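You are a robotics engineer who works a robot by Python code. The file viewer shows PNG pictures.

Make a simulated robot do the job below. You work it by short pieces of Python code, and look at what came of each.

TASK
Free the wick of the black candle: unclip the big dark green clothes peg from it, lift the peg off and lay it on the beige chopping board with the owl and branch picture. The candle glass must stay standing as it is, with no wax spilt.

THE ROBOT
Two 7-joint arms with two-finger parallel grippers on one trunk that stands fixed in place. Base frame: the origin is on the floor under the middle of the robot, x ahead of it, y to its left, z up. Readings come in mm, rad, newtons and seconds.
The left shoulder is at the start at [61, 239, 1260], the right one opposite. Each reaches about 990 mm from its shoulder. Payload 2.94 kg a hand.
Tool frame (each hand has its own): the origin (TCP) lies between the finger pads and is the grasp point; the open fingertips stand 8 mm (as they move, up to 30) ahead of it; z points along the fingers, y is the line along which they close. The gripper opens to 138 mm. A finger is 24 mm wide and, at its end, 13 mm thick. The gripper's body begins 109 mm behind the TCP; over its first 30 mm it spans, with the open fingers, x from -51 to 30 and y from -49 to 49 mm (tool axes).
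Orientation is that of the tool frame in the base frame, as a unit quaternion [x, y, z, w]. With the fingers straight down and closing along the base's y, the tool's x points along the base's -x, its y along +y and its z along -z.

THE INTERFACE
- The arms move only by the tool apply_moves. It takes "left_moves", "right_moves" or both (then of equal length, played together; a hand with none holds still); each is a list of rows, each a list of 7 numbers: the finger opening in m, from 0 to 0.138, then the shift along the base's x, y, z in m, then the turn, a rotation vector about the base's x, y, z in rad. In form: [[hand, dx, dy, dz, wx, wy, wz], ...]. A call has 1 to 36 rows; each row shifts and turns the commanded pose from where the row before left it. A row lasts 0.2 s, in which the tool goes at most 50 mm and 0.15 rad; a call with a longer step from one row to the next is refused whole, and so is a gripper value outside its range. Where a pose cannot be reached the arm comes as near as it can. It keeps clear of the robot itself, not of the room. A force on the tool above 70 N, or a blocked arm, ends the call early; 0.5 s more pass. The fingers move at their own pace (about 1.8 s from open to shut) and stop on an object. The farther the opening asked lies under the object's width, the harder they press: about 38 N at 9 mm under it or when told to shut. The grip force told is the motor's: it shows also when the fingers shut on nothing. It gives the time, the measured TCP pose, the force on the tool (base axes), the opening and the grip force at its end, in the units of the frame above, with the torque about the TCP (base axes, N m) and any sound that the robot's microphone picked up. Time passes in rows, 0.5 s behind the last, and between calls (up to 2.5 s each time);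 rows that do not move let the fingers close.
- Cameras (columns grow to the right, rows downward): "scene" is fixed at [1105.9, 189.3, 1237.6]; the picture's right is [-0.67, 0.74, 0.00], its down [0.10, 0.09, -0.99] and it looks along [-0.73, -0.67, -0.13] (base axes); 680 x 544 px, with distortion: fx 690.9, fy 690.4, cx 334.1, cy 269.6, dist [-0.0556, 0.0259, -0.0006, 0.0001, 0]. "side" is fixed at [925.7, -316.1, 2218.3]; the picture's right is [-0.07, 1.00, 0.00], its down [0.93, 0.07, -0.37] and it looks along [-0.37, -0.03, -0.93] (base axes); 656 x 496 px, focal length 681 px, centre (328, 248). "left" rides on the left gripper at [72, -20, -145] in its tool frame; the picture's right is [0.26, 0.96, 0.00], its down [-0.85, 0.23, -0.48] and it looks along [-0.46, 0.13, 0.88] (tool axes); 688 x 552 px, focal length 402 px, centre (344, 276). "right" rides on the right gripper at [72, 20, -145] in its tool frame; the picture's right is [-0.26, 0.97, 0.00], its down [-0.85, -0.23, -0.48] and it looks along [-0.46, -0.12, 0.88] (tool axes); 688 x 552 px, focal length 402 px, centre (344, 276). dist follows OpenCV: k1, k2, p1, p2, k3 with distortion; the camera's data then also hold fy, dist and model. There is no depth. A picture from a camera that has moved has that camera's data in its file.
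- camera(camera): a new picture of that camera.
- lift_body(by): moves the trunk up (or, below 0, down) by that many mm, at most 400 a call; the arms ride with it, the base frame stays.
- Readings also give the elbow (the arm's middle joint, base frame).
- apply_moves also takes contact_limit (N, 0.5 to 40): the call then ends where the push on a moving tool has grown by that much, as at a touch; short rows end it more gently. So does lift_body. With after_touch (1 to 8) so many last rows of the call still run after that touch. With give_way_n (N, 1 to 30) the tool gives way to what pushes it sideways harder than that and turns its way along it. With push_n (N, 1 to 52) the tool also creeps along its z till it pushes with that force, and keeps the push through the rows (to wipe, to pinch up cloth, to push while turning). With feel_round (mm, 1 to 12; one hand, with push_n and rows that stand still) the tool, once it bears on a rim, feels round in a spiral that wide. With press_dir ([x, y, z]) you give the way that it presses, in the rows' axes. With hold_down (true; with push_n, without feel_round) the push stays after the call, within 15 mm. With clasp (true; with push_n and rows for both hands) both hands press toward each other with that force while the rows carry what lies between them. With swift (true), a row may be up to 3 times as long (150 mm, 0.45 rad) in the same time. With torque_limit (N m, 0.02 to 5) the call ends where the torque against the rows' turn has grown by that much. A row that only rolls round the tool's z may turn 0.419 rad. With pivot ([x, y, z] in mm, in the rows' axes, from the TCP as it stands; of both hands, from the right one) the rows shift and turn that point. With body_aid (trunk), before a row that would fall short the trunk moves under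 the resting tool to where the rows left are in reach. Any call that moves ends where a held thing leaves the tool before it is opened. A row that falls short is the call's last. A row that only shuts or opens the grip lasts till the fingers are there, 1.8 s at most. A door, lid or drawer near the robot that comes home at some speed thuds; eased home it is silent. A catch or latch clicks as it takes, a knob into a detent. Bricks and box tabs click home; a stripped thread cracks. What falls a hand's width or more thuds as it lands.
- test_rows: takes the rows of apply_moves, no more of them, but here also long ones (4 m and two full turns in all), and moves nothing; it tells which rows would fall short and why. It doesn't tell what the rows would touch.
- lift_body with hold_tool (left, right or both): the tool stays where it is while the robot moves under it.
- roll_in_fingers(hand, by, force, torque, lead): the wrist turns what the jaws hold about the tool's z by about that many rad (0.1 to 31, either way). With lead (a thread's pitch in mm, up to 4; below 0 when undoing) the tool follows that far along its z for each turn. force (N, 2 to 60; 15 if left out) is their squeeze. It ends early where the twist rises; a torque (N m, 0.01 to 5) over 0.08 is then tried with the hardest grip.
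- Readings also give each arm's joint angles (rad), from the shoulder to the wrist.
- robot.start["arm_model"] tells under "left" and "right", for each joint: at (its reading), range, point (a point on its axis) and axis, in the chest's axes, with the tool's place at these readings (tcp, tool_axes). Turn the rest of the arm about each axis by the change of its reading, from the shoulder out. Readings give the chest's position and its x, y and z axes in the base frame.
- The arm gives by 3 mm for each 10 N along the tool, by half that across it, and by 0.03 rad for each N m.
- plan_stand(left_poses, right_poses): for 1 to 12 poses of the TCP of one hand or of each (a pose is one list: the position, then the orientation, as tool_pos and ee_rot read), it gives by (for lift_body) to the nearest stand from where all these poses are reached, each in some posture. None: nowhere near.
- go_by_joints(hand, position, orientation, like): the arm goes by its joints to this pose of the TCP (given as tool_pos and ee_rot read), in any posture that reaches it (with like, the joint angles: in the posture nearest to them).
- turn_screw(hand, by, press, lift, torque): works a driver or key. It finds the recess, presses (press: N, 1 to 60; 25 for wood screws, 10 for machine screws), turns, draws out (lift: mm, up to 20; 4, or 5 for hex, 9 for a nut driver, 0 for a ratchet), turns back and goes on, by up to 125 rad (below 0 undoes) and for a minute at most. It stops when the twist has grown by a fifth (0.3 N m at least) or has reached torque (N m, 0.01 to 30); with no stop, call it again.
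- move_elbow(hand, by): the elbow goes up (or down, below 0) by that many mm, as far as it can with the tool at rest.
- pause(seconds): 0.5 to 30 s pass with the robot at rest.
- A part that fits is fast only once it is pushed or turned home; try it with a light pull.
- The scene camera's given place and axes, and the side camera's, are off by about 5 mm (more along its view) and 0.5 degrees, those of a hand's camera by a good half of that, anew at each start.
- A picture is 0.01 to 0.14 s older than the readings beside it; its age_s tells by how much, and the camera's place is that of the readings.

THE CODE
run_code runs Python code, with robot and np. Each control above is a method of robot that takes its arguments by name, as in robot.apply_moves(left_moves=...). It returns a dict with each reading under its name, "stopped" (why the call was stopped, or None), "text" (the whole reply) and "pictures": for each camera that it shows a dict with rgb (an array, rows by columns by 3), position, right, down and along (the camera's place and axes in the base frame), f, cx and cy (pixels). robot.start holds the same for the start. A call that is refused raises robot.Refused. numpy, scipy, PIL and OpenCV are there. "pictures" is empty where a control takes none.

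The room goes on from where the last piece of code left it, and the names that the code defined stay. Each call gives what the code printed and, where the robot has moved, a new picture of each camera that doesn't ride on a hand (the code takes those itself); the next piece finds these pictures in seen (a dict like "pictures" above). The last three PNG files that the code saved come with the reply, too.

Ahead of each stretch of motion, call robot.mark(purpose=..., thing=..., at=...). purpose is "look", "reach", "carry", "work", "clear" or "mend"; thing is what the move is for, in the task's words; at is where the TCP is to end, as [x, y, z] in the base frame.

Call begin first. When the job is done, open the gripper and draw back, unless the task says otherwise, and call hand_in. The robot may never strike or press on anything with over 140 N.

Request:
begin()

```text
The code runs in /workdir/runs/start0.
time: 0.0
left_tool_pos: [581.1, -86.2, 1315.4]
left_ee_rot: [0.0, 1.0, 0.0, 0.0]
left_wrist_force: [0.2, -0.3, -0.3]
left_torque: [0.01, 0.01, 0.01]
left_opening: 137.9
left_gripper_force: 0.1
left_joint angles: [2.04, 0.356, -0.977, 1.058, 1.815, -2.011, 1.262]
left_elbow: [398.3, 179.7, 1417.5]
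right_tool_pos: [392.1, -476.9, 1132.8]
right_ee_rot: [0.0, 1.0, 0.0, 0.001]
right_wrist_force: [-0.1, -0.1, 0.3]
right_torque: [0.02, -0.02, -0.02]
right_opening: 137.9
right_gripper_force: 0.1
right_joint angles: [0.527, 2.098, -0.304, 2.196, 2.096, -1.44, 0.543]
right_elbow: [52.8, -572.9, 1420.8]
trunk travel left (down, up): [-403.0, 331.0]
chest position: [19.7, -0.1, 1231.8]
chest axes: [[0.9985, 0.0002, -0.055], [-0.0002, 1.0, 0.0004], [0.055, -0.0004, 0.9985]]
at 0 s; pictures: scene, side
```

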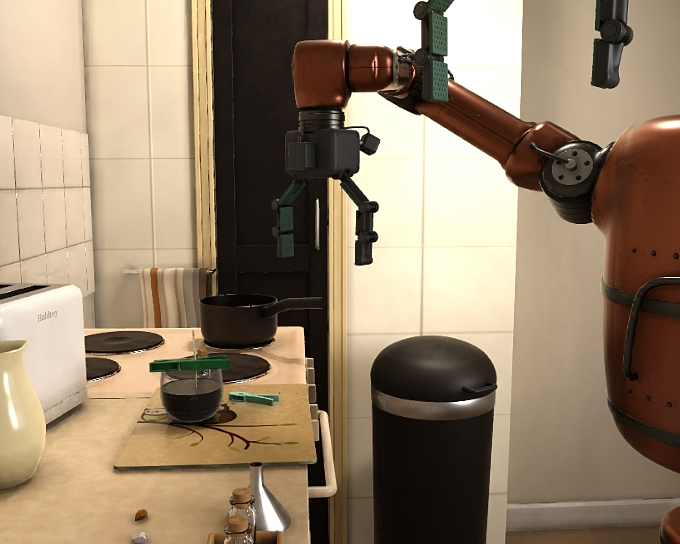

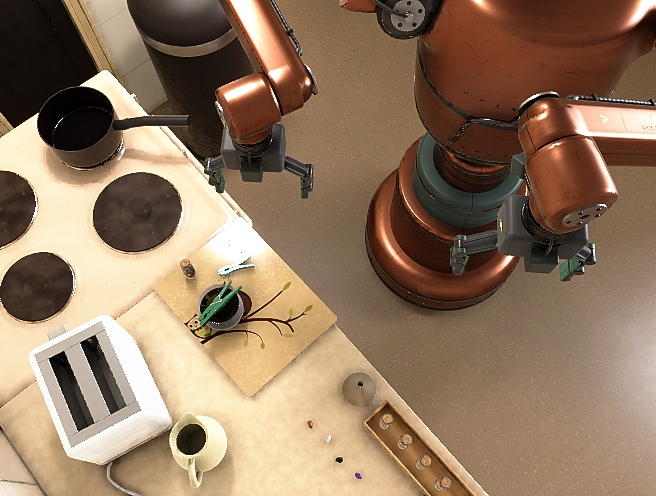

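```python
from PIL import Image
import cv2, json
print(robot.start.keys())
P=robot.start['pictures']
for k,v in P.items():
    print(k,{a:b for a,b in v.items() if a!='rgb'})
def crop(pic,box,s,name):
    im=Image.fromarray(pic['rgb']).crop(box); im=im.resize((im.width*s,im.height*s),Image.BICUBIC); im.save(name)
crop(P['scene'],(130,310,300,440),6,'a.png')
crop(P['side'],(165,235,285,355),8,'b.png')
r=robot.camera(camera='right'); l=robot.camera(camera='left')
print(r.keys())
R0=r['pictures']['right'];L0=l['pictures']['left']
Image.fromarray(np.hstack([L0['rgb'],R0['rgb']])).save('c.png')
print(robot.start['arm_model'])
```

```text
dict_keys(['stopped', 'text', 'time', 'left_tool_pos', 'left_ee_rot', 'left_wrist_force', 'left_torque', 'left_opening', 'left_gripper_force', 'left_joint angles', 'left_elbow', 'right_tool_pos', 'right_ee_rot', 'right_wrist_force', 'right_torque', 'right_opening', 'right_gripper_force', 'right_joint angles', 'right_elbow', 'trunk travel left (down, up)', 'chest position', 'chest axes', 'pictures', 'arm_model'])
scene {'position': array([1105.9,  189.3, 1237.6]), 'right': array([-0.6712,  0.7413,  0.    ]), 'down': array([ 0.0991,  0.0897, -0.991 ]), 'along': array([-0.7347, -0.6651, -0.1336]), 'f': 690.9, 'cx': 334.1, 'cy': 269.6, 'fy': 690.4, 'dist': array([-0.0556,  0.0259, -0.0006,  0.0001,  0.    ]), 'model': 'radial', 'age_s': 0.108}
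right {'position': array([ 320.4, -456.9, 1276.6]), 'right': array([ 2.613e-01,  9.652e-01, -1.000e-04]), 'down': array([ 0.8494, -0.2299,  0.4752]), 'along': array([ 0.4586, -0.1241, -0.8799]), 'f': 401.6, 'cx': 344.0, 'cy': 276.0, 'age_s': 0.109}
left {'position': array([ 509.1, -106.5, 1459. ]), 'right': array([-2.611e-01,  9.653e-01, -3.000e-04]), 'down': array([0.8492, 0.2299, 0.4753]), 'along': array([ 0.4589,  0.1239, -0.8798]), 'f': 401.6, 'cx': 344.0, 'cy': 276.0, 'age_s': 0.101}
side {'position': array([ 925.7, -316.1, 2218.3]), 'right': array([-0.0739,  0.9973,  0.    ]), 'down': array([ 0.926 ,  0.0686, -0.3713]), 'along': array([-0.3703, -0.0274, -0.9285]), 'f': 681.4, 'cx': 328.0, 'cy': 248.0, 'age_s': 0.086}
dict_keys(['stopped', 'text', 'taken', 'pictures'])
{'left': {'at': [2.04099, 0.3557, -0.97686, 1.05819, 1.81497, -2.0101, 1.26222], 'range': [[-1.15192, 2.96706], [-0.40143, 2.56563], [-2.56563, 2.56563], [0.03491, 2.51327], [-2.86234, 2.86234], [-2.00713, 2.00713], [-3.00197, 3.00197]], 'point': [[19.7, 175.4, 0.1], [39.1, 240.0, 30.4], [139.1, 231.0, 80.8], [365.6, 180.0, 206.4], [421.3, 97.1, 263.6], [542.6, -85.5, 370.4], [545.7, -85.6, 315.5]], 'axis': [[0.0001, -0.9555, -0.2951], [-0.4533, -0.2631, 0.8517], [-0.89, 0.0803, -0.4489], [0.4034, -0.3201, -0.8572], [-0.2513, 0.8621, -0.4401], [-0.9513, -0.304, -0.0522], [-0.055, 0.0004, 0.9985]], 'slides': [False, False, False, False, False, False, False], 'tcp': [556.8, -85.7, 113.8], 'tool_axes': [[-0.9985, -0.0003, -0.055], [-0.0003, 1.0, -0.0004], [0.055, -0.0004, -0.9985]]}, 'right': {'at': [0.52726, 2.09823, -0.30386, 2.1951, 2.09597, -1.44007, 0.54315], 'range': [[-1.15192, 2.96706], [-0.40143, 2.56563], [-2.56563, 2.56563], [0.03491, 2.51327], [-2.86234, 2.86234], [-2.00713, 2.00713], [-3.00197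, 3.00197]], 'point': [[19.6, -174.4, 0.2], [30.6, -247.5, 3.1], [17.9, -345.5, 56.4], [18.9, -574.2, 188.2], [128.4, -539.9, 195.6], [363.0, -475.5, 177.7], [366.1, -475.5, 122.8]], 'axis': [[-0.0001, -0.9552, 0.2959], [-0.864, -0.1489, -0.4809], [-0.1136, -0.8729, 0.4744], [-0.2096, 0.4878, 0.8474], [0.8544, 0.5128, -0.0839], [0.5164, -0.8558, 0.0287], [0.0548, -0.0004, -0.9985]], 'slides': [False, False, False, False, False, False, False], 'tcp': [377.1, -475.6, -78.9], 'tool_axes': [[-0.9985, -0.0004, -0.0548], [-0.0004, 1.0, -0.0004], [0.0548, -0.0004, -0.9985]]}}
at 0 s; pictures: a.png, b.png, c.png
```

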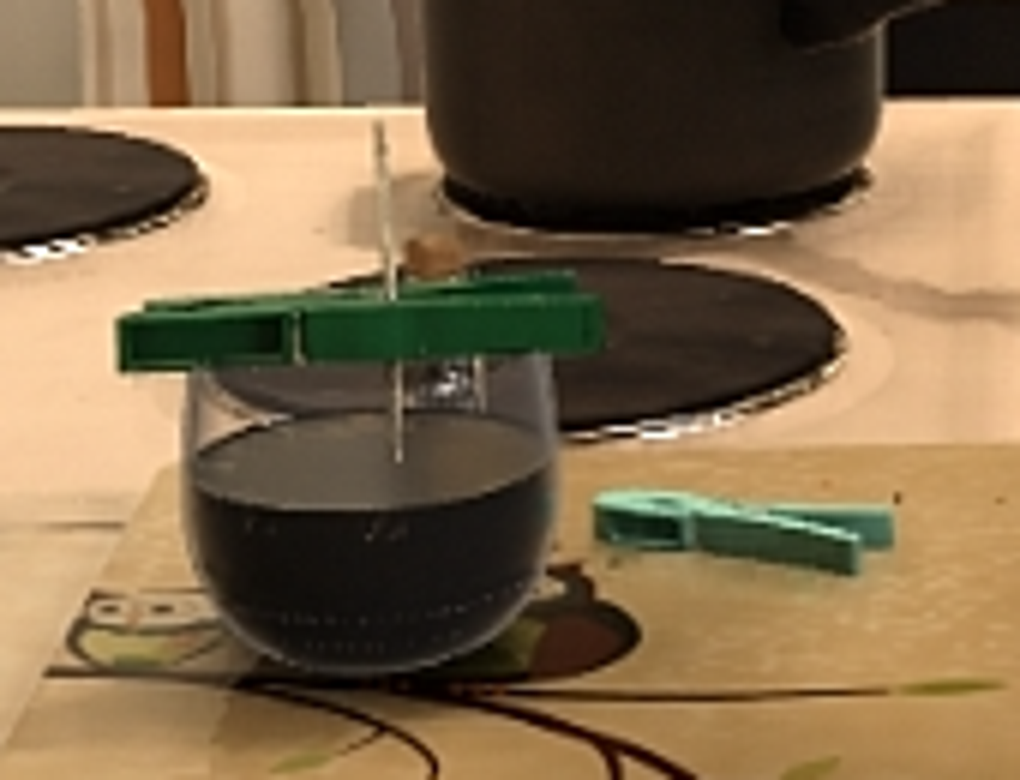

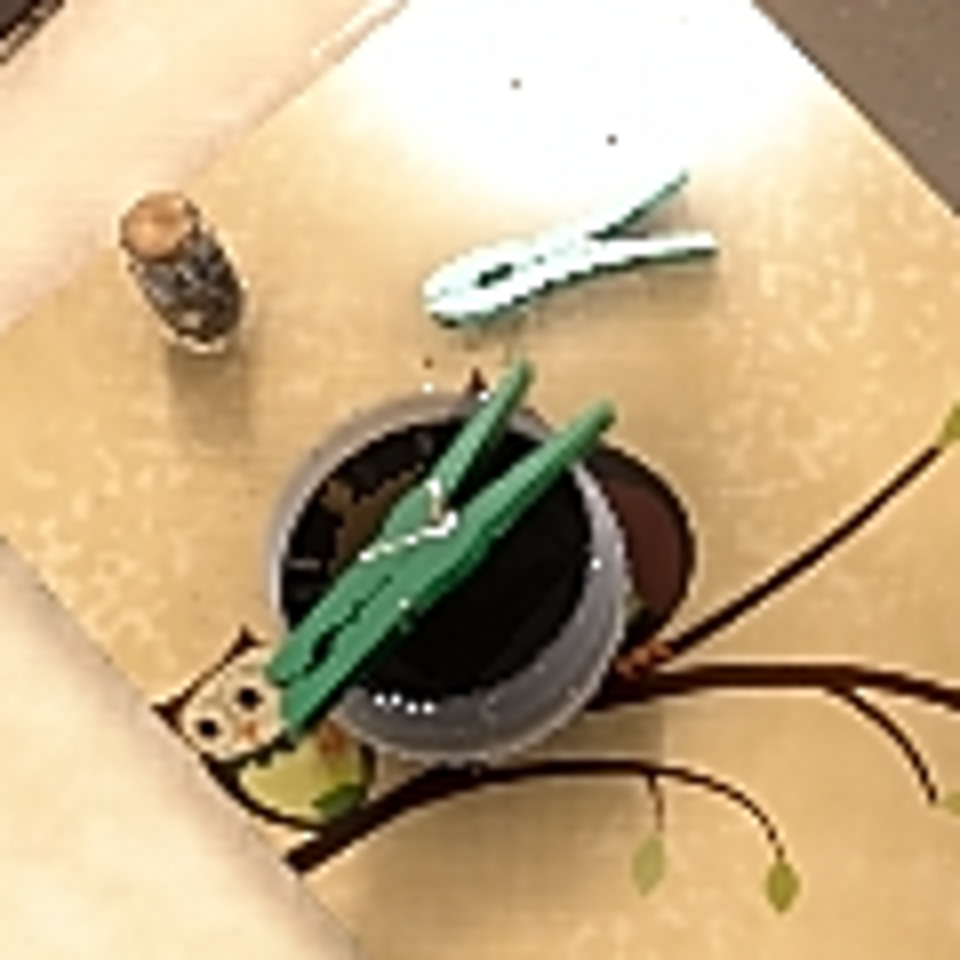

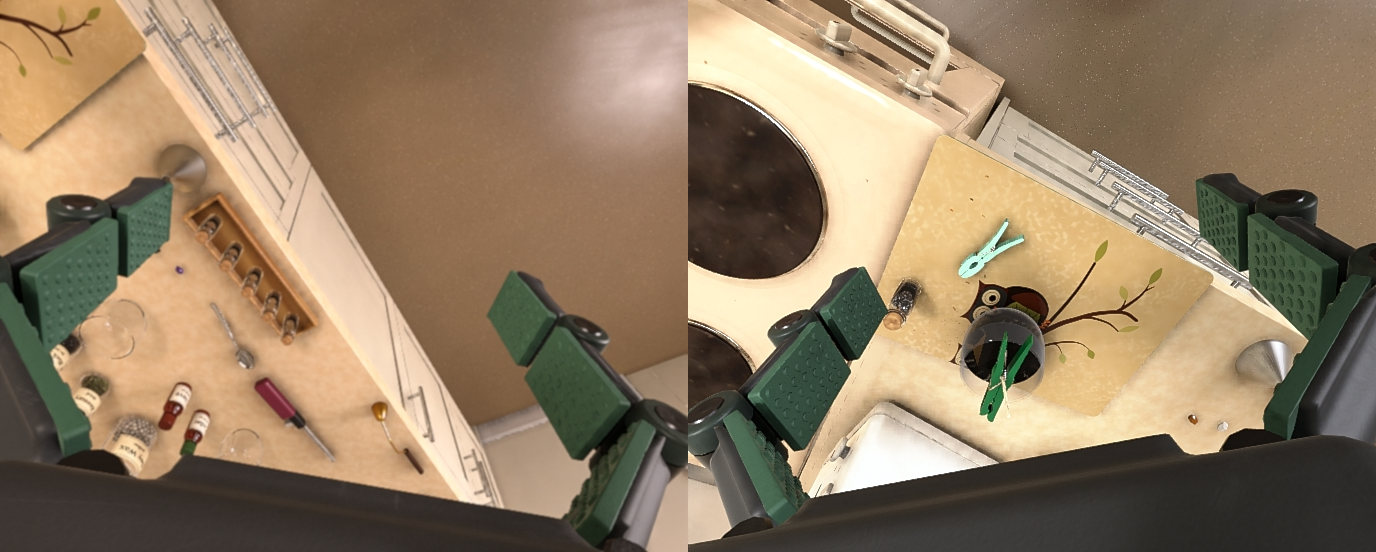

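```python
def avg(cam,n=6):
    ims=[]
    for i in range(n):
        p=robot.camera(camera=cam)['pictures'][cam]; ims.append(p['rgb'].astype(float))
    p=dict(p); p['rgb']=np.mean(ims,0).round().astype(np.uint8); return p
R0=avg('right',2); S0=avg('scene',2); D0=avg('side',2)
crop(R0,(260,300,380,430),8,'a.png')
def ray(p,u,v):
    fy=p.get('fy',p['f'])
    if 'dist' in p and p['dist'] is not None:
        K=np.array([[p['f'],0,p['cx']],[0,fy,p['cy']],[0,0,1]])
        x,y=cv2.undistortPoints(np.array([[[u,v]]],float),K,np.array(p['dist'],float))[0,0]
    else:
        x=(u-p['cx'])/p['f']; y=(v-p['cy'])/fy
    d=np.array(p['along'])+x*np.array(p['right'])+y*np.array(p['down'])
    return np.array(p['position'],float),d/np.linalg.norm(d)
def proj(p,X):
    X=np.atleast_2d(np.array(X,float))-p['position']
    c=np.stack([X@p['right'],X@p['down'],X@p['along']],1)
    fy=p.get('fy',p['f'])
    K=np.array([[p['f'],0,p['cx']],[0,fy,p['cy']],[0,0,1]])
    d=np.array(p['dist'],float) if p.get('dist') is not None else np.zeros(5)
    return cv2.projectPoints(c,np.zeros(3),np.zeros(3),K,d)[0][:,0]
def tri(obs):
    A=np.zeros((3,3));b=np.zeros(3);rs=[]
    for p,u,v in obs:
        o,d=ray(p,u,v);M=np.eye(3)-np.outer(d,d);A+=M;b+=M@o;rs.append((o,M))
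    X=np.linalg.solve(A,b)
    return X,[round(float(np.linalg.norm(M@(X-o))),1) for o,M in rs]
def onz(p,u,v,z):
    o,d=ray(p,u,v);return o+d*(z-o[2])/d[2]
np.set_printoptions(precision=2,suppress=True)
sc=lambda x,y:(S0,130+x/6,310+y/6)
sd=lambda x,y:(D0,165+x/8,235+y/8)
print('near tail',tri([sc(598,297),sd(607,405),(R0,1032-688,336)]))
print('far tail',tri([sc(572,273),sd(524,365),(R0,1006-688,333)]))
print('nose',tri([sc(130,312),sd(278,695),(R0,987-688,418)]))
print('wick top',tri([sc(378,122),sd(430,510)]))
print('board corner',tri([(S0,114,465),(D0,250,396),(R0,1097-688,416)]))
print('board corner',tri([(S0,316,459),(D0,337,319),(R0,1214-688,273)]))
print('board corner',tri([(S0,306,384),(D0,239,217),(R0,940-688,136)]))
```

```text
near tail (array([ 528.59, -513.96,  993.37]), [6.2, 3.8, 2.9])
far tail (array([ 519.65, -534.82,  993.27]), [5.8, 3.5, 2.8])
nose (array([ 607.62, -580.5 ,  995.91]), [5.3, 5.4, 0.3])
wick top (array([ 570.47, -542.44, 1037.63]), [2.6, 2.6])
board corner (array([ 723.46, -481.93,  916.86]), [6.6, 5.6, 1.4])
board corner (array([ 556.8 , -328.67,  915.11]), [5.4, 3.3, 2.7])
board corner (array([ 354.24, -547.65,  915.65]), [2.9, 4.3, 1.7])
at 0 s; pictures: a.png
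```

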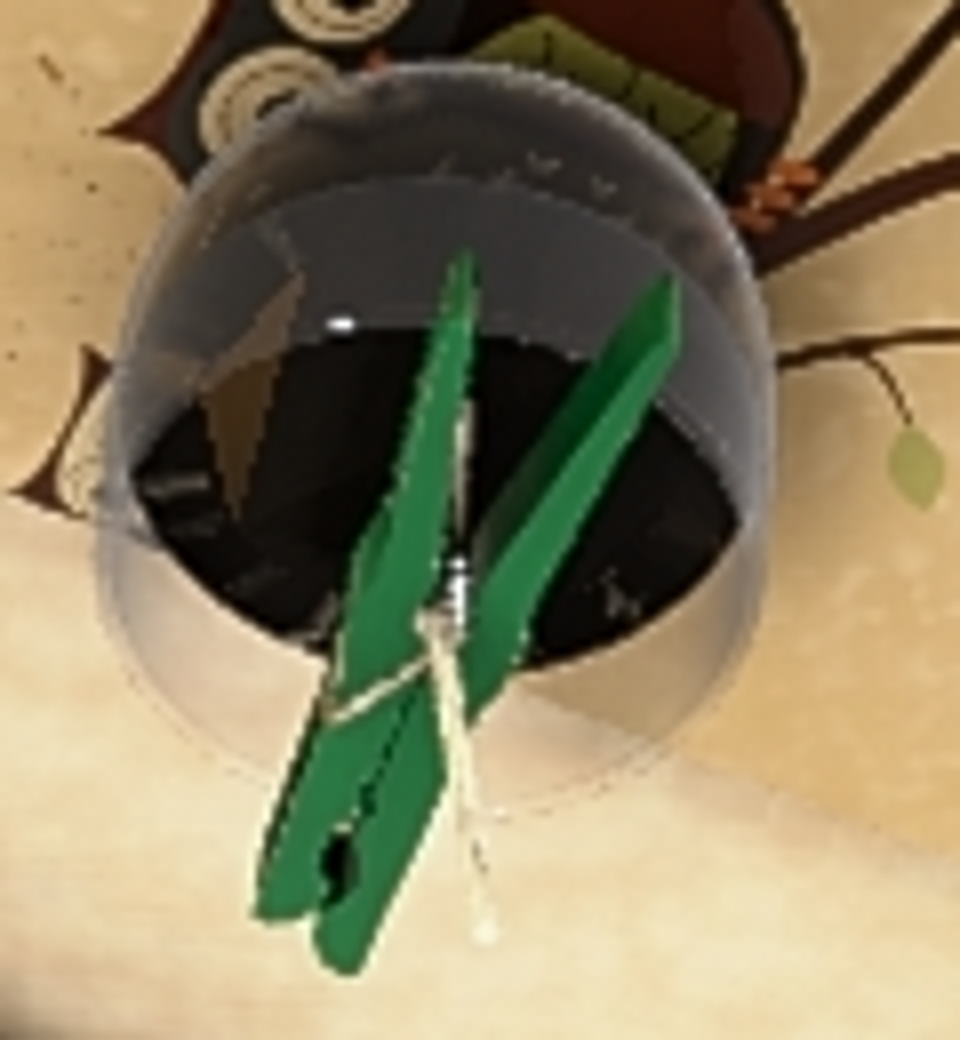

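```python
from scipy.spatial.transform import Rotation as Rot
rc=lambda x,y:(R0,260+x/8-0.5,300+y/8-0.5)
for z in (990,994,998):
    a=onz(*rc(468,318),z);b=onz(*rc(677,343),z);n=onz(*rc(305,945),z);w=onz(*rc(437,640),z)
    t=(a+b)/2
    print(z,a,b,n,w,'tail',t,'sep',np.linalg.norm(a-b),'len',np.linalg.norm(t-n),'ang',np.degrees(np.arctan2(*(t-n)[1::-1])),np.linalg.norm(t-w))
a=onz(*sd(524,365),994);b=onz(*sd(607,405),994);n=onz(*sd(278,695),994);t=(a+b)/2
print(a,b,n,np.degrees(np.arctan2(*(t-n)[1::-1])))
def path(d,w,n,g0,g1=None):
    # smooth start and end
    s=np.linspace(0,1,n+1); s=s*s*(3-2*s); ds=np.diff(s)
    g1=g0 if g1 is None else g1
    return [[float(g1)]+list(np.array(d)*k/1000)+list(np.array(w,float)*k) for k in ds]
p0=np.array(robot.start['right_tool_pos'])
tgt=np.array([524,-524,1075.])
rows=path(tgt-p0,[0,0,np.radians(-34)],10,0.05)
print(robot.test_rows(right_moves=rows+[[0.05,0,0,-0.065,0,0,0],[0.02,0,0,0.08,0,0,0],[0.02,0.03,0.11,0,0,0,0],[0.02,0,0,-0.145,0,0,0]])['text'])
crop(S0,(250,110,410,290),5,'a.png')
```

```text
990 [ 525.26 -536.22  990.  ] [ 534.65 -514.77  990.  ] [ 613.3 -584.3  990. ] [ 569.4  -553.45  990.  ] tail [ 529.96 -525.49  990.  ] sep 23.414532870161334 len 102.00186202218903 ang 144.7929222798515 48.34835705752157
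994 [ 522.41 -535.11  994.  ] [ 531.66 -513.96  994.  ] [ 609.21 -582.52  994.  ] [ 565.93 -552.1   994.  ] tail [ 527.03 -524.53  994.  ] sep 23.087742460249743 len 100.57824915377044 ang 144.79292227985155 47.67357189272707
998 [ 519.55 -534.    998.  ] [ 528.67 -513.15  998.  ] [ 605.13 -580.74  998.  ] [ 562.45 -550.75  998.  ] tail [ 524.11 -523.58  998.  ] sep 22.760952050338364 len 99.1546362853519 ang 144.79292227985152 46.99878672793265
[ 517.65 -531.93  994.  ] [ 526.13 -511.07  994.  ] [ 602.17 -578.55  994.  ] 144.60177989732676
every row is in reach
at 0 s; pictures: scene, side, a.png
```

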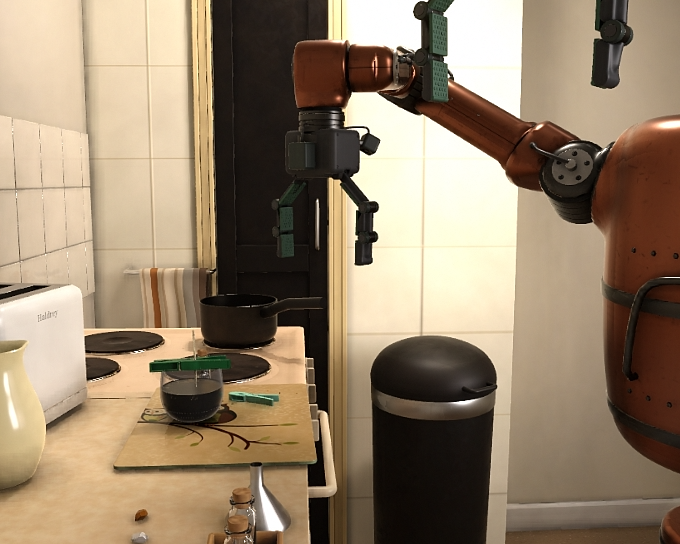

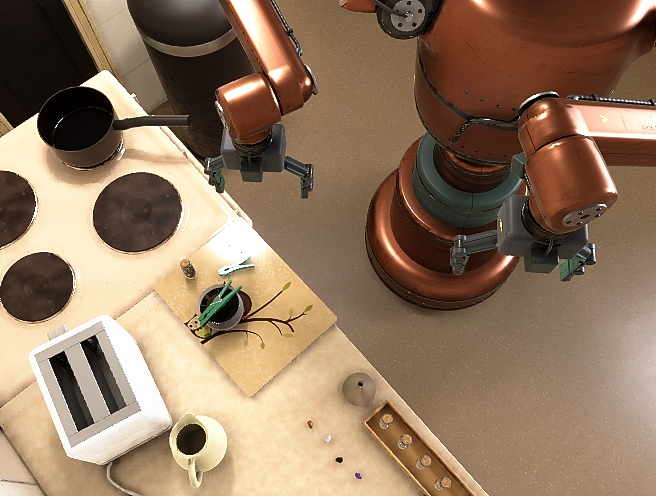

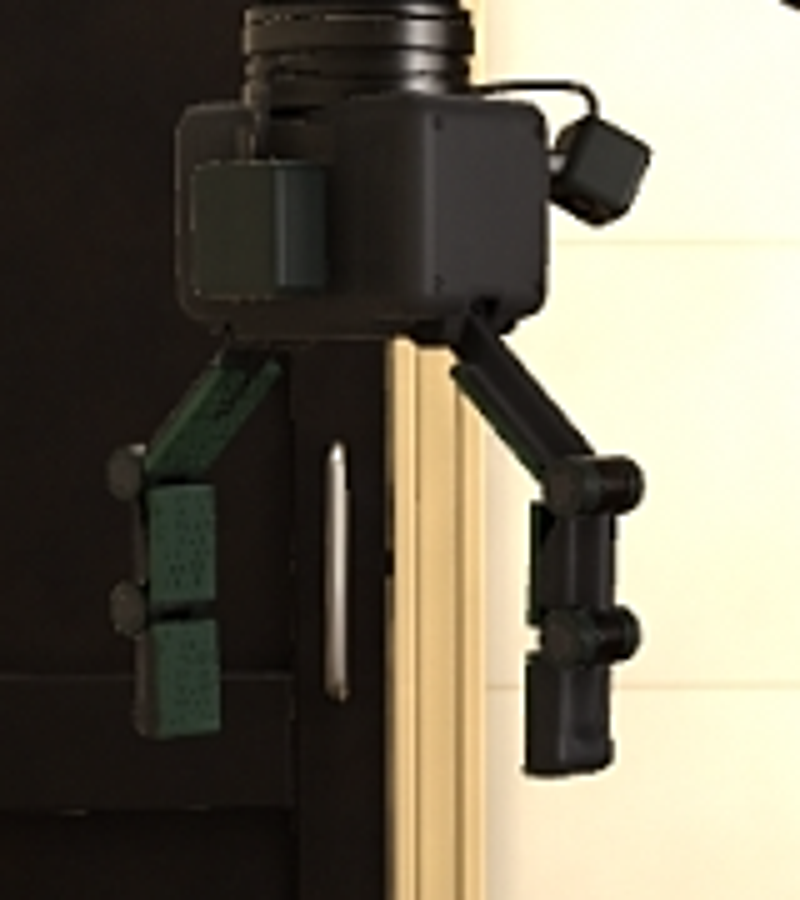

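```python
tgt=np.array([527,-524.5,1065.])
robot.mark(purpose='reach',thing='big dark green clothes peg',at=list(tgt))
r=robot.apply_moves(right_moves=path(tgt-p0,[0,0,np.radians(-35.2)],10,0.04))
print(r['text'])
cmd=tgt.copy()
R1=avg('right',2);S1=avg('scene',2);D1=avg('side',2);r1=r
Image.fromarray(R1['rgb']).resize((1376,1104),Image.BICUBIC).save('a.png')
crop(S1,(130,250,300,440),6,'b.png')
```

```text
time: 2.5
left_tool_pos: [583.9, -87.3, 1315.9]
left_ee_rot: [0.0, 1.0, 0.0, 0.0]
left_wrist_force: [0.4, -0.3, 0.5]
left_torque: [0.03, 0.04, -0.01]
left_opening: 137.9
left_gripper_force: 0.1
left_joint angles: [2.047, 0.354, -0.976, 1.049, 1.815, -2.014, 1.26]
left_elbow: [395.6, 178.8, 1419.8]
right_tool_pos: [526.8, -523.5, 1062.3]
right_ee_rot: [0.301, 0.954, 0.0, 0.001]
right_wrist_force: [0.5, 0.6, -0.2]
right_torque: [0.04, 0.04, -0.02]
right_opening: 39.6
right_gripper_force: 0.1
right_joint angles: [0.801, 1.504, -0.49, 1.799, 1.641, -1.772, 1.115]
right_elbow: [181.9, -599.9, 1248.9]
right joints allow a turn about the tool's z of: [1.745, -4.014]
trunk travel left (down, up): [-403.0, 331.0]
chest position: [21.4, -1.1, 1230.2]
chest axes: [[0.9984, 0.0001, -0.0567], [-0.0001, 1.0, 0.0006], [0.0567, -0.0006, 0.9984]]
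at 3 s; pictures: scene, side, a.png, b.png
```

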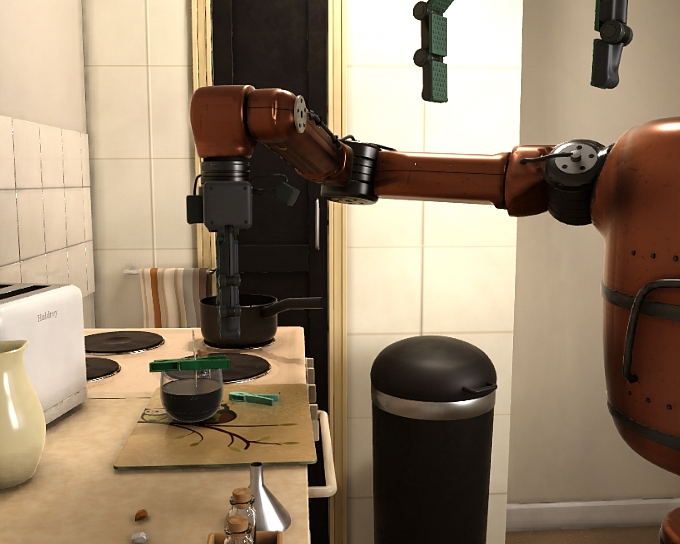

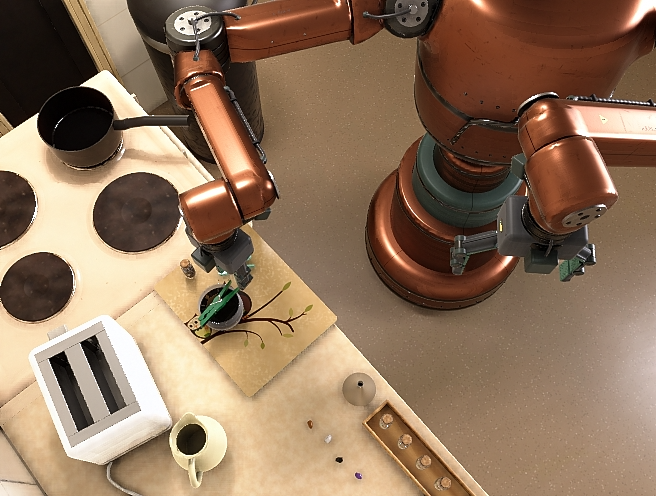

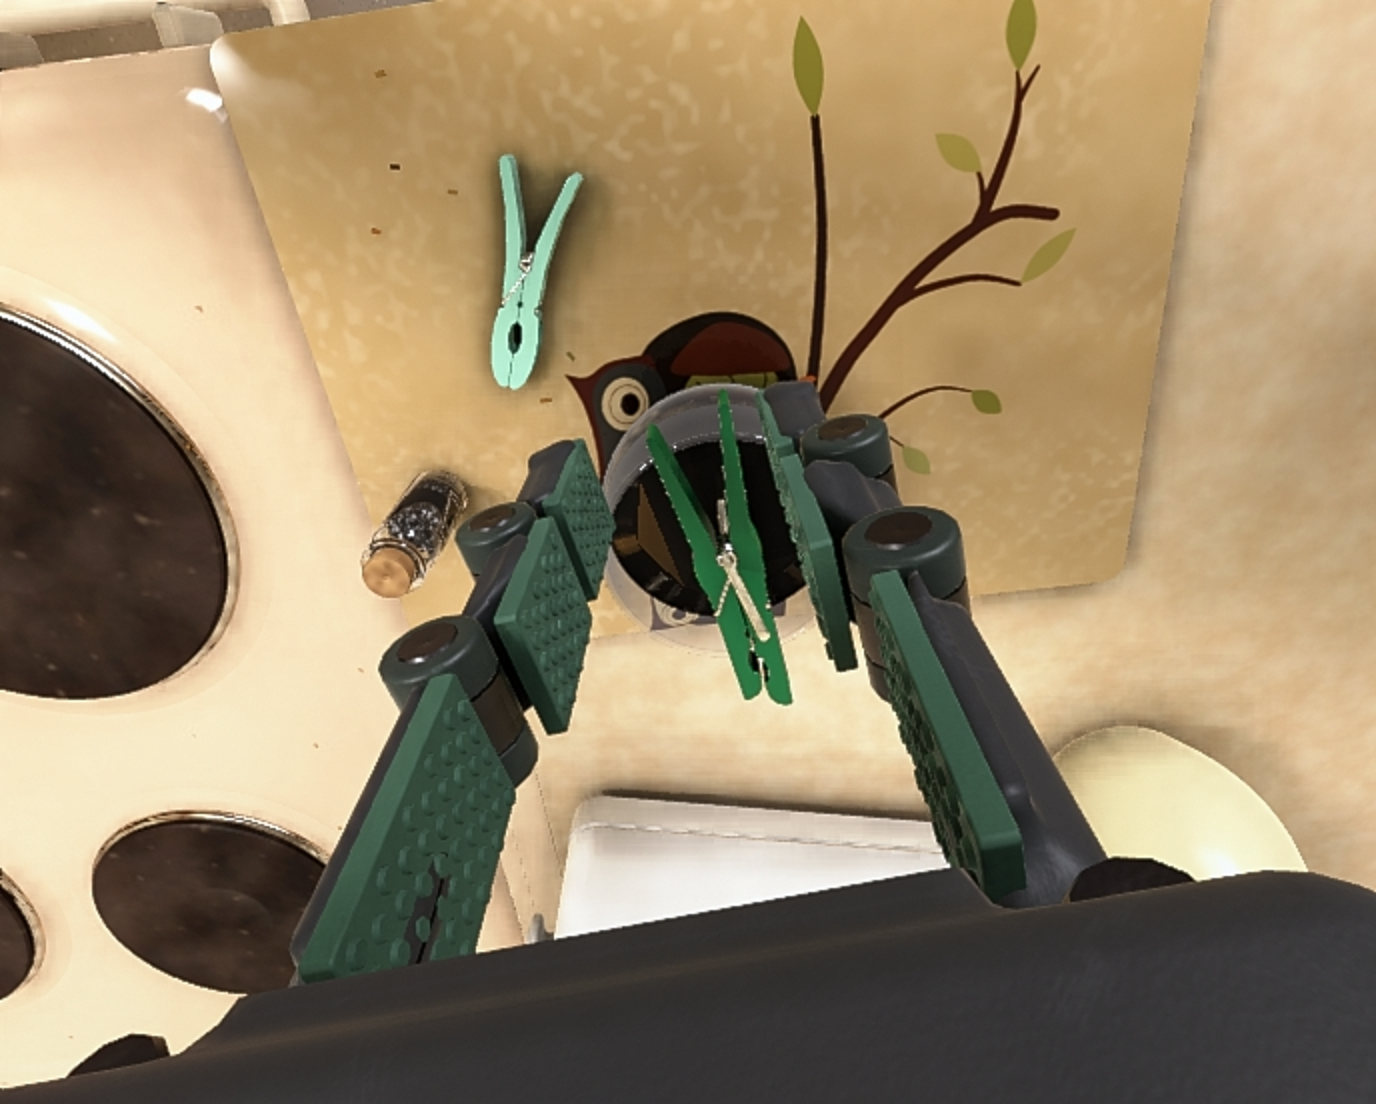

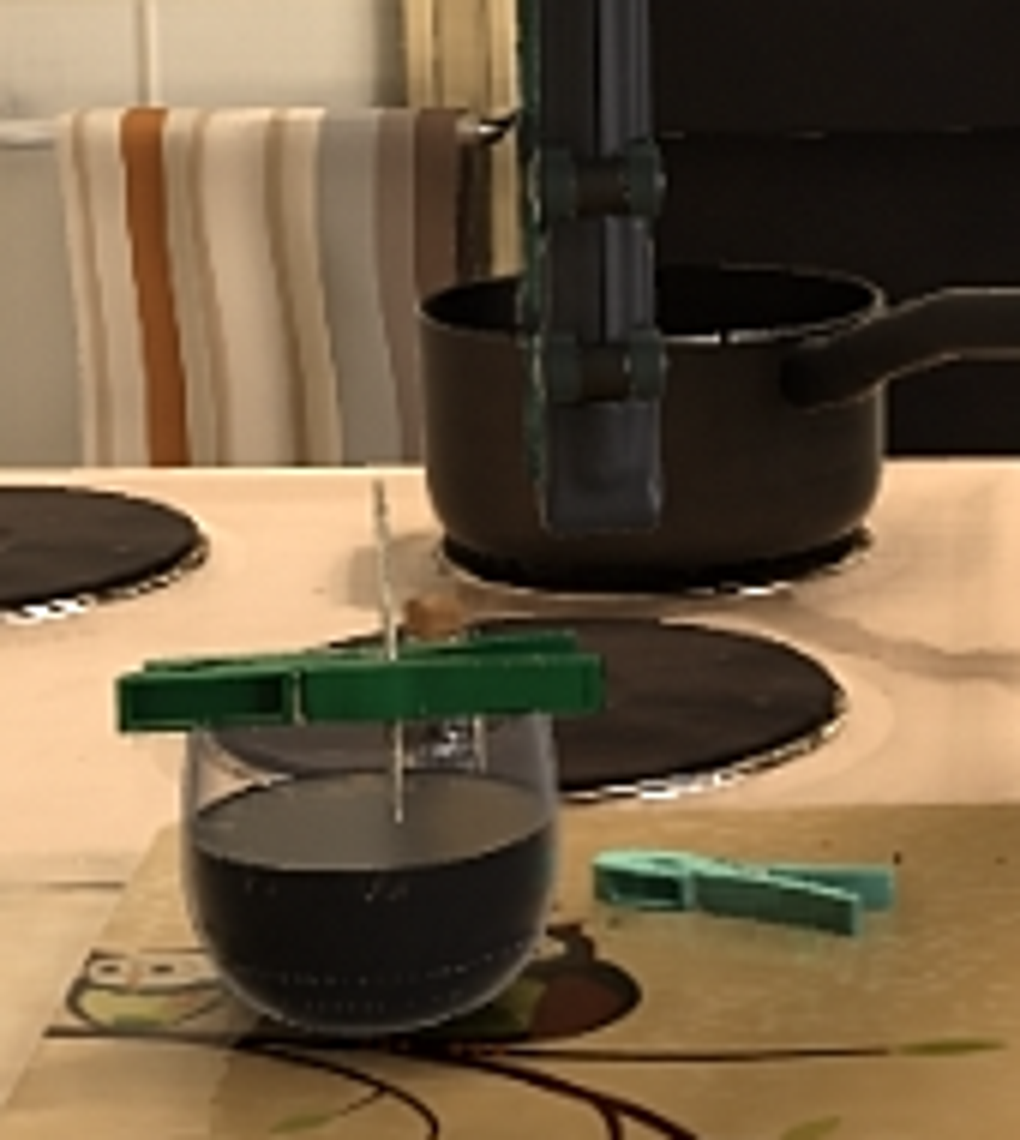

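```python
R1=avg('right',4);S1=avg('scene',4)
print({a:b for a,b in R1.items() if a!='rgb'})
print(robot.camera(camera='right')['text'])
crop(R1,(270,180,430,370),6,'a.png')
crop(R1,(335,240,405,360),10,'b.png')
im=(255*(S1['rgb']/255.)**0.55).astype(np.uint8)
crop({'rgb':im},(140,300,260,400),10,'c.png')
```

```text
{'position': array([ 480.6, -467. , 1207.6]), 'right': array([0.77, 0.64, 0.  ]), 'down': array([ 0.56, -0.68,  0.48]), 'along': array([ 0.31, -0.37, -0.88]), 'f': 401.6, 'cx': 344.0, 'cy': 276.0, 'age_s': 0.081}
taken
at 3 s; pictures: a.png, b.png, c.png
```

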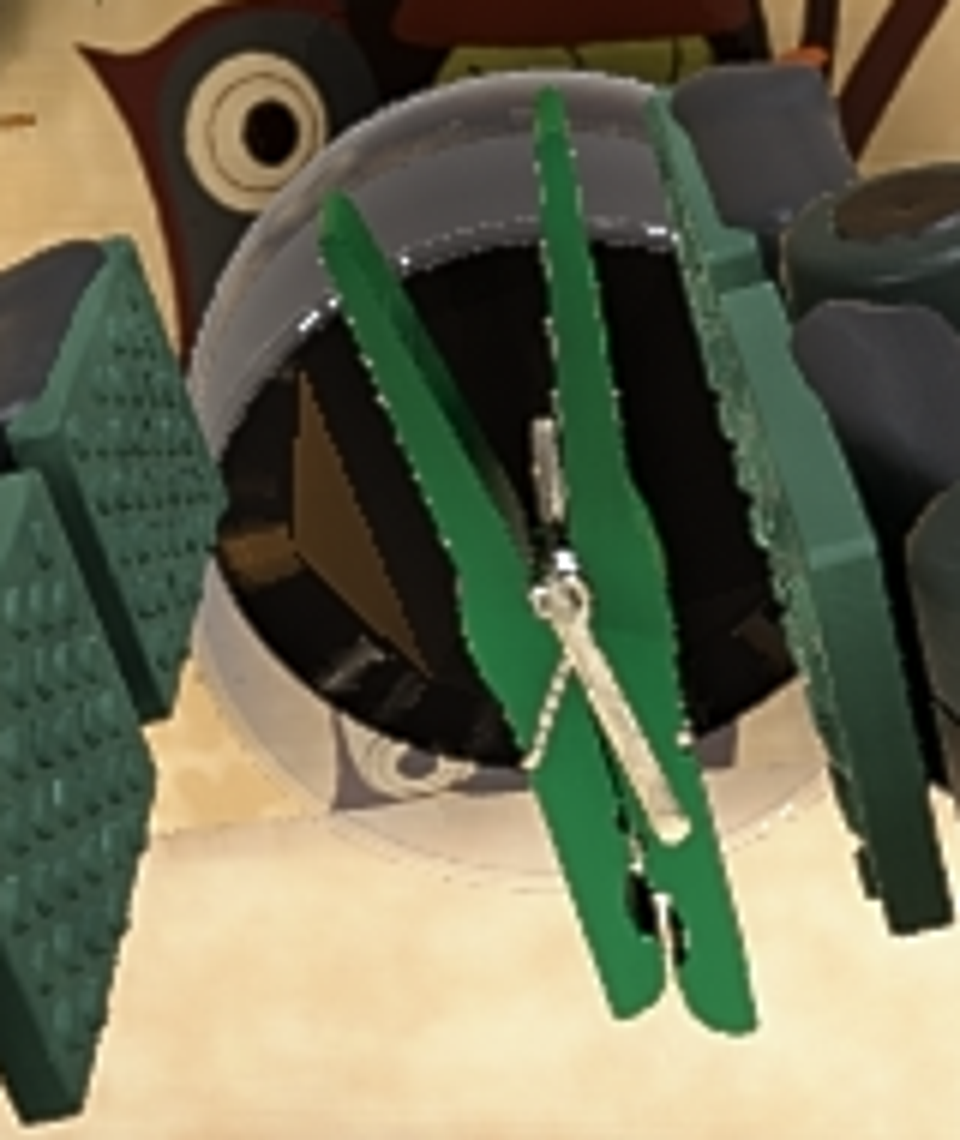

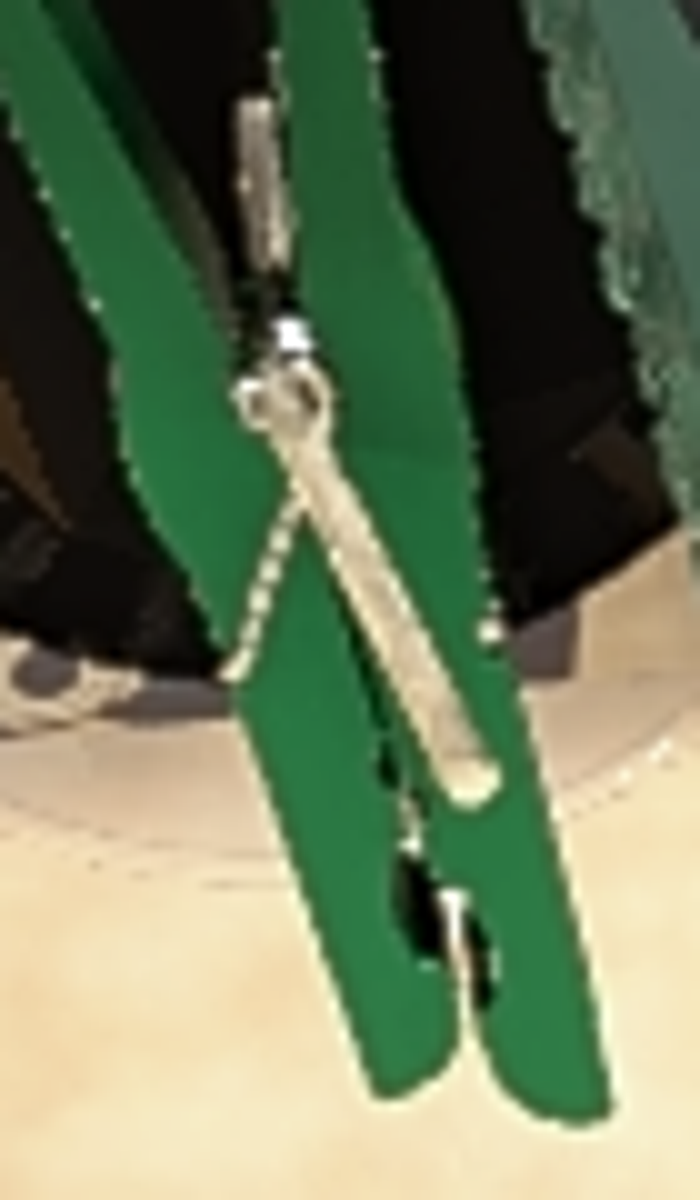

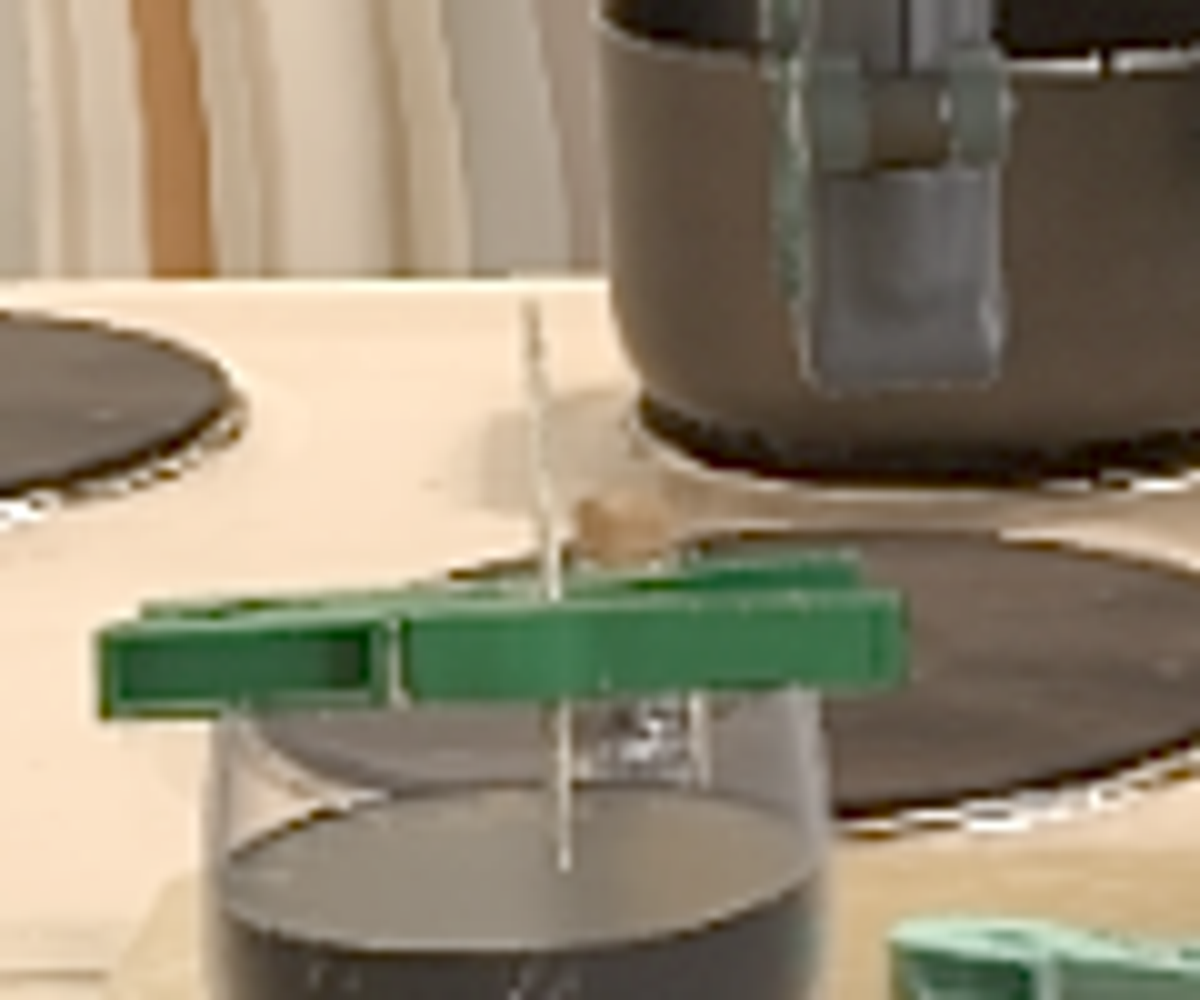

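```python
np.set_printoptions(precision=3,suppress=True)
def toolpose(p):
    # tool pose from the hand camera's nominal pose
    Cw=np.stack([p['right'],p['down'],p['along']],1)
    Rw=Cw@Ct.T
    return np.array(p['position'])-Rw@ct,Rw
Rt0=Rot.from_quat(robot.start['right_ee_rot']).as_matrix()
Pr=robot.start['pictures']['right']
Ct=Rt0.T@np.stack([Pr['right'],Pr['down'],Pr['along']],1); ct=Rt0.T@(Pr['position']-np.array(robot.start['right_tool_pos']))
print(robot.start['right_ee_rot'],Ct,ct)
print(toolpose(R0)[0],toolpose(R1), r1['right_tool_pos'], r1['right_ee_rot'])
print(R0['position'],Pr['position'])
crop(R0,(100,250,220,380),8,'a.png')
crop(R0,(490,150,610,280),8,'b.png')
crop(R0,(240,190,500,390),5,'c.png')
```

```text
[0.0, 1.0, 0.0, 0.001] [[-0.261 -0.85  -0.457]
 [ 0.965 -0.23  -0.124]
 [ 0.001 -0.474  0.881]] [  71.412   20.    -143.943]
[ 392.092 -476.875 1132.804] (array([ 528.095, -524.913, 1064.037]), array([[-0.817,  0.577,  0.005],
       [ 0.577,  0.816, -0.002],
       [-0.006,  0.001, -1.   ]])) [526.8, -523.5, 1062.3] [0.301, 0.954, 0.0, 0.001]
[ 320.4 -456.9 1276.6] [ 320.4 -456.9 1276.6]
at 3 s; pictures: a.png, b.png, c.png
```

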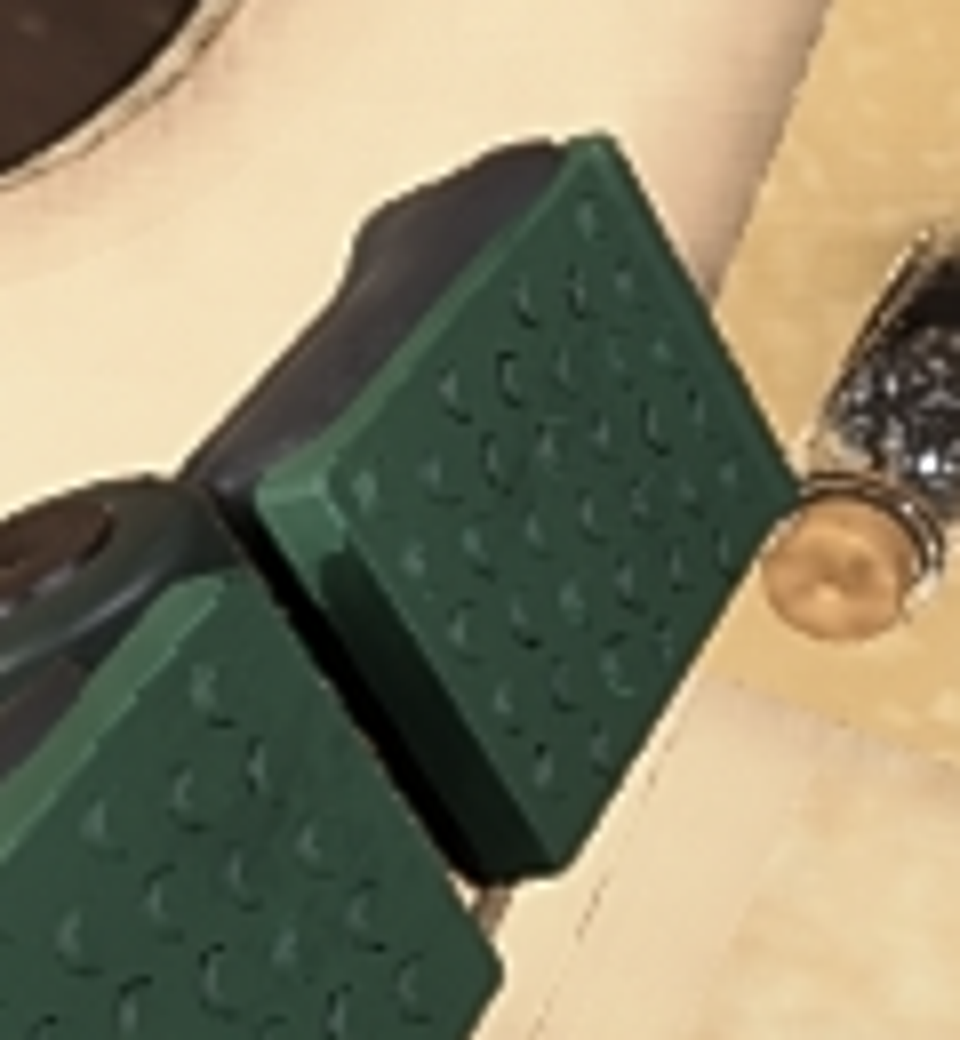

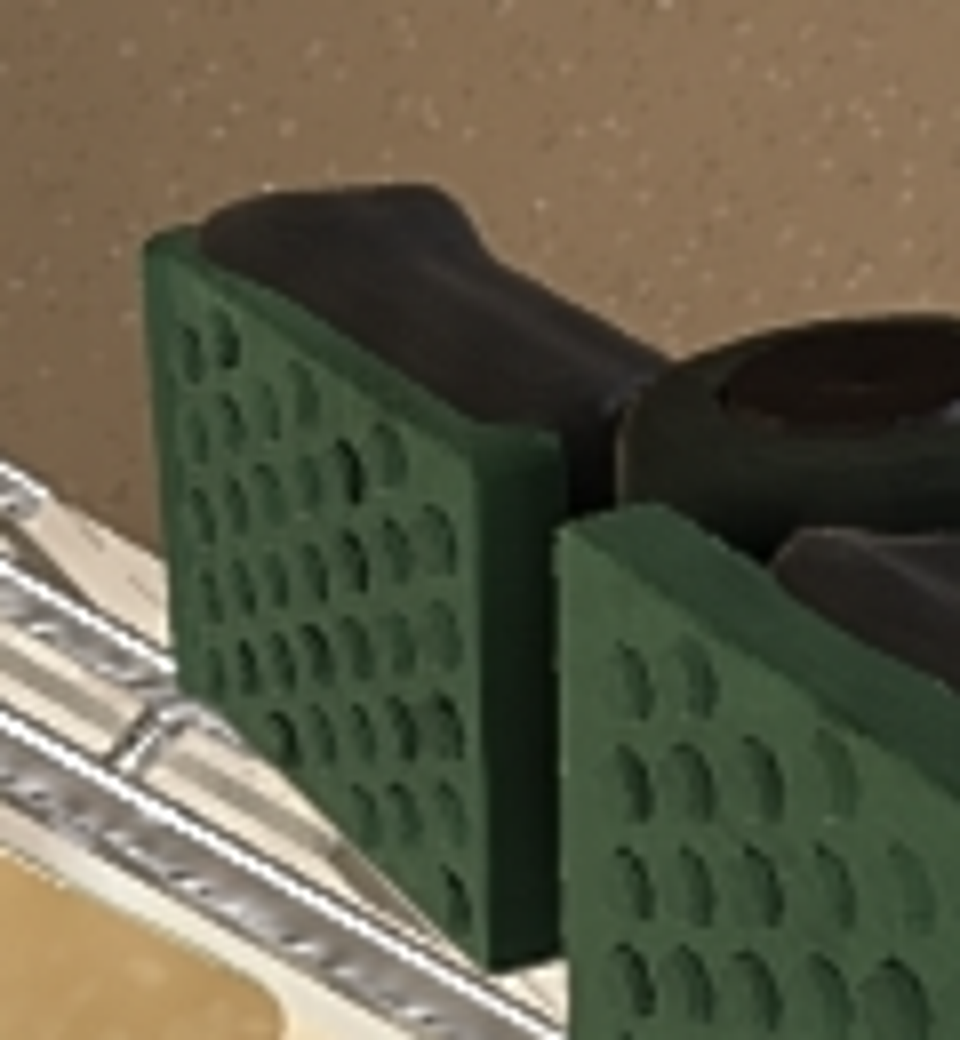

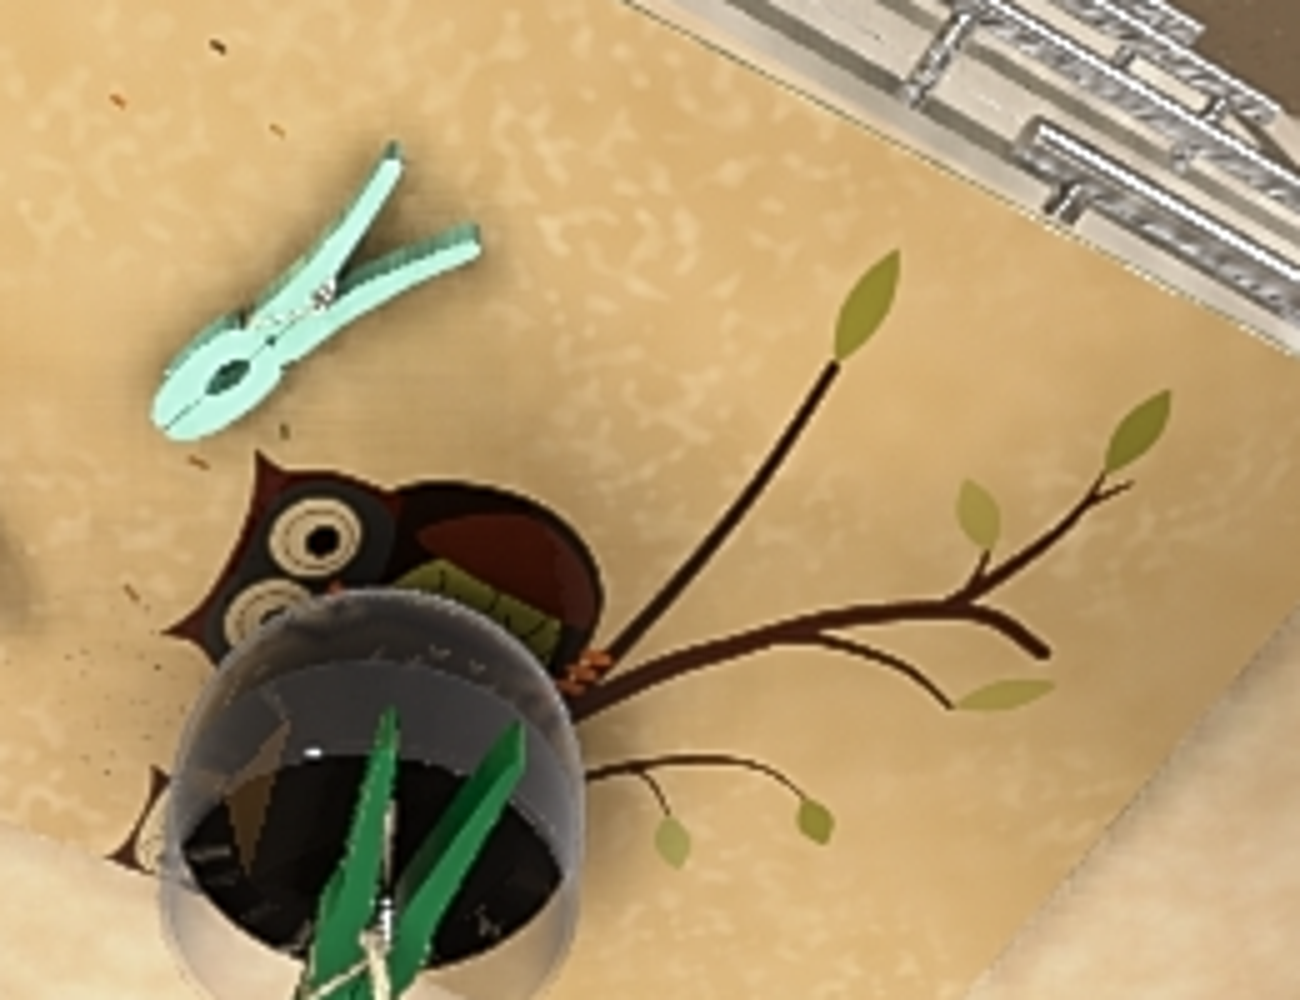

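```python
crop(R1,(170,0,560,260),4,'a.png')
crop(S1,(100,370,330,480),6,'b.png')
crop(D0,(145,205,345,405),6,'c.png')
```

```text
at 3 s; pictures: a.png, b.png, c.png
```

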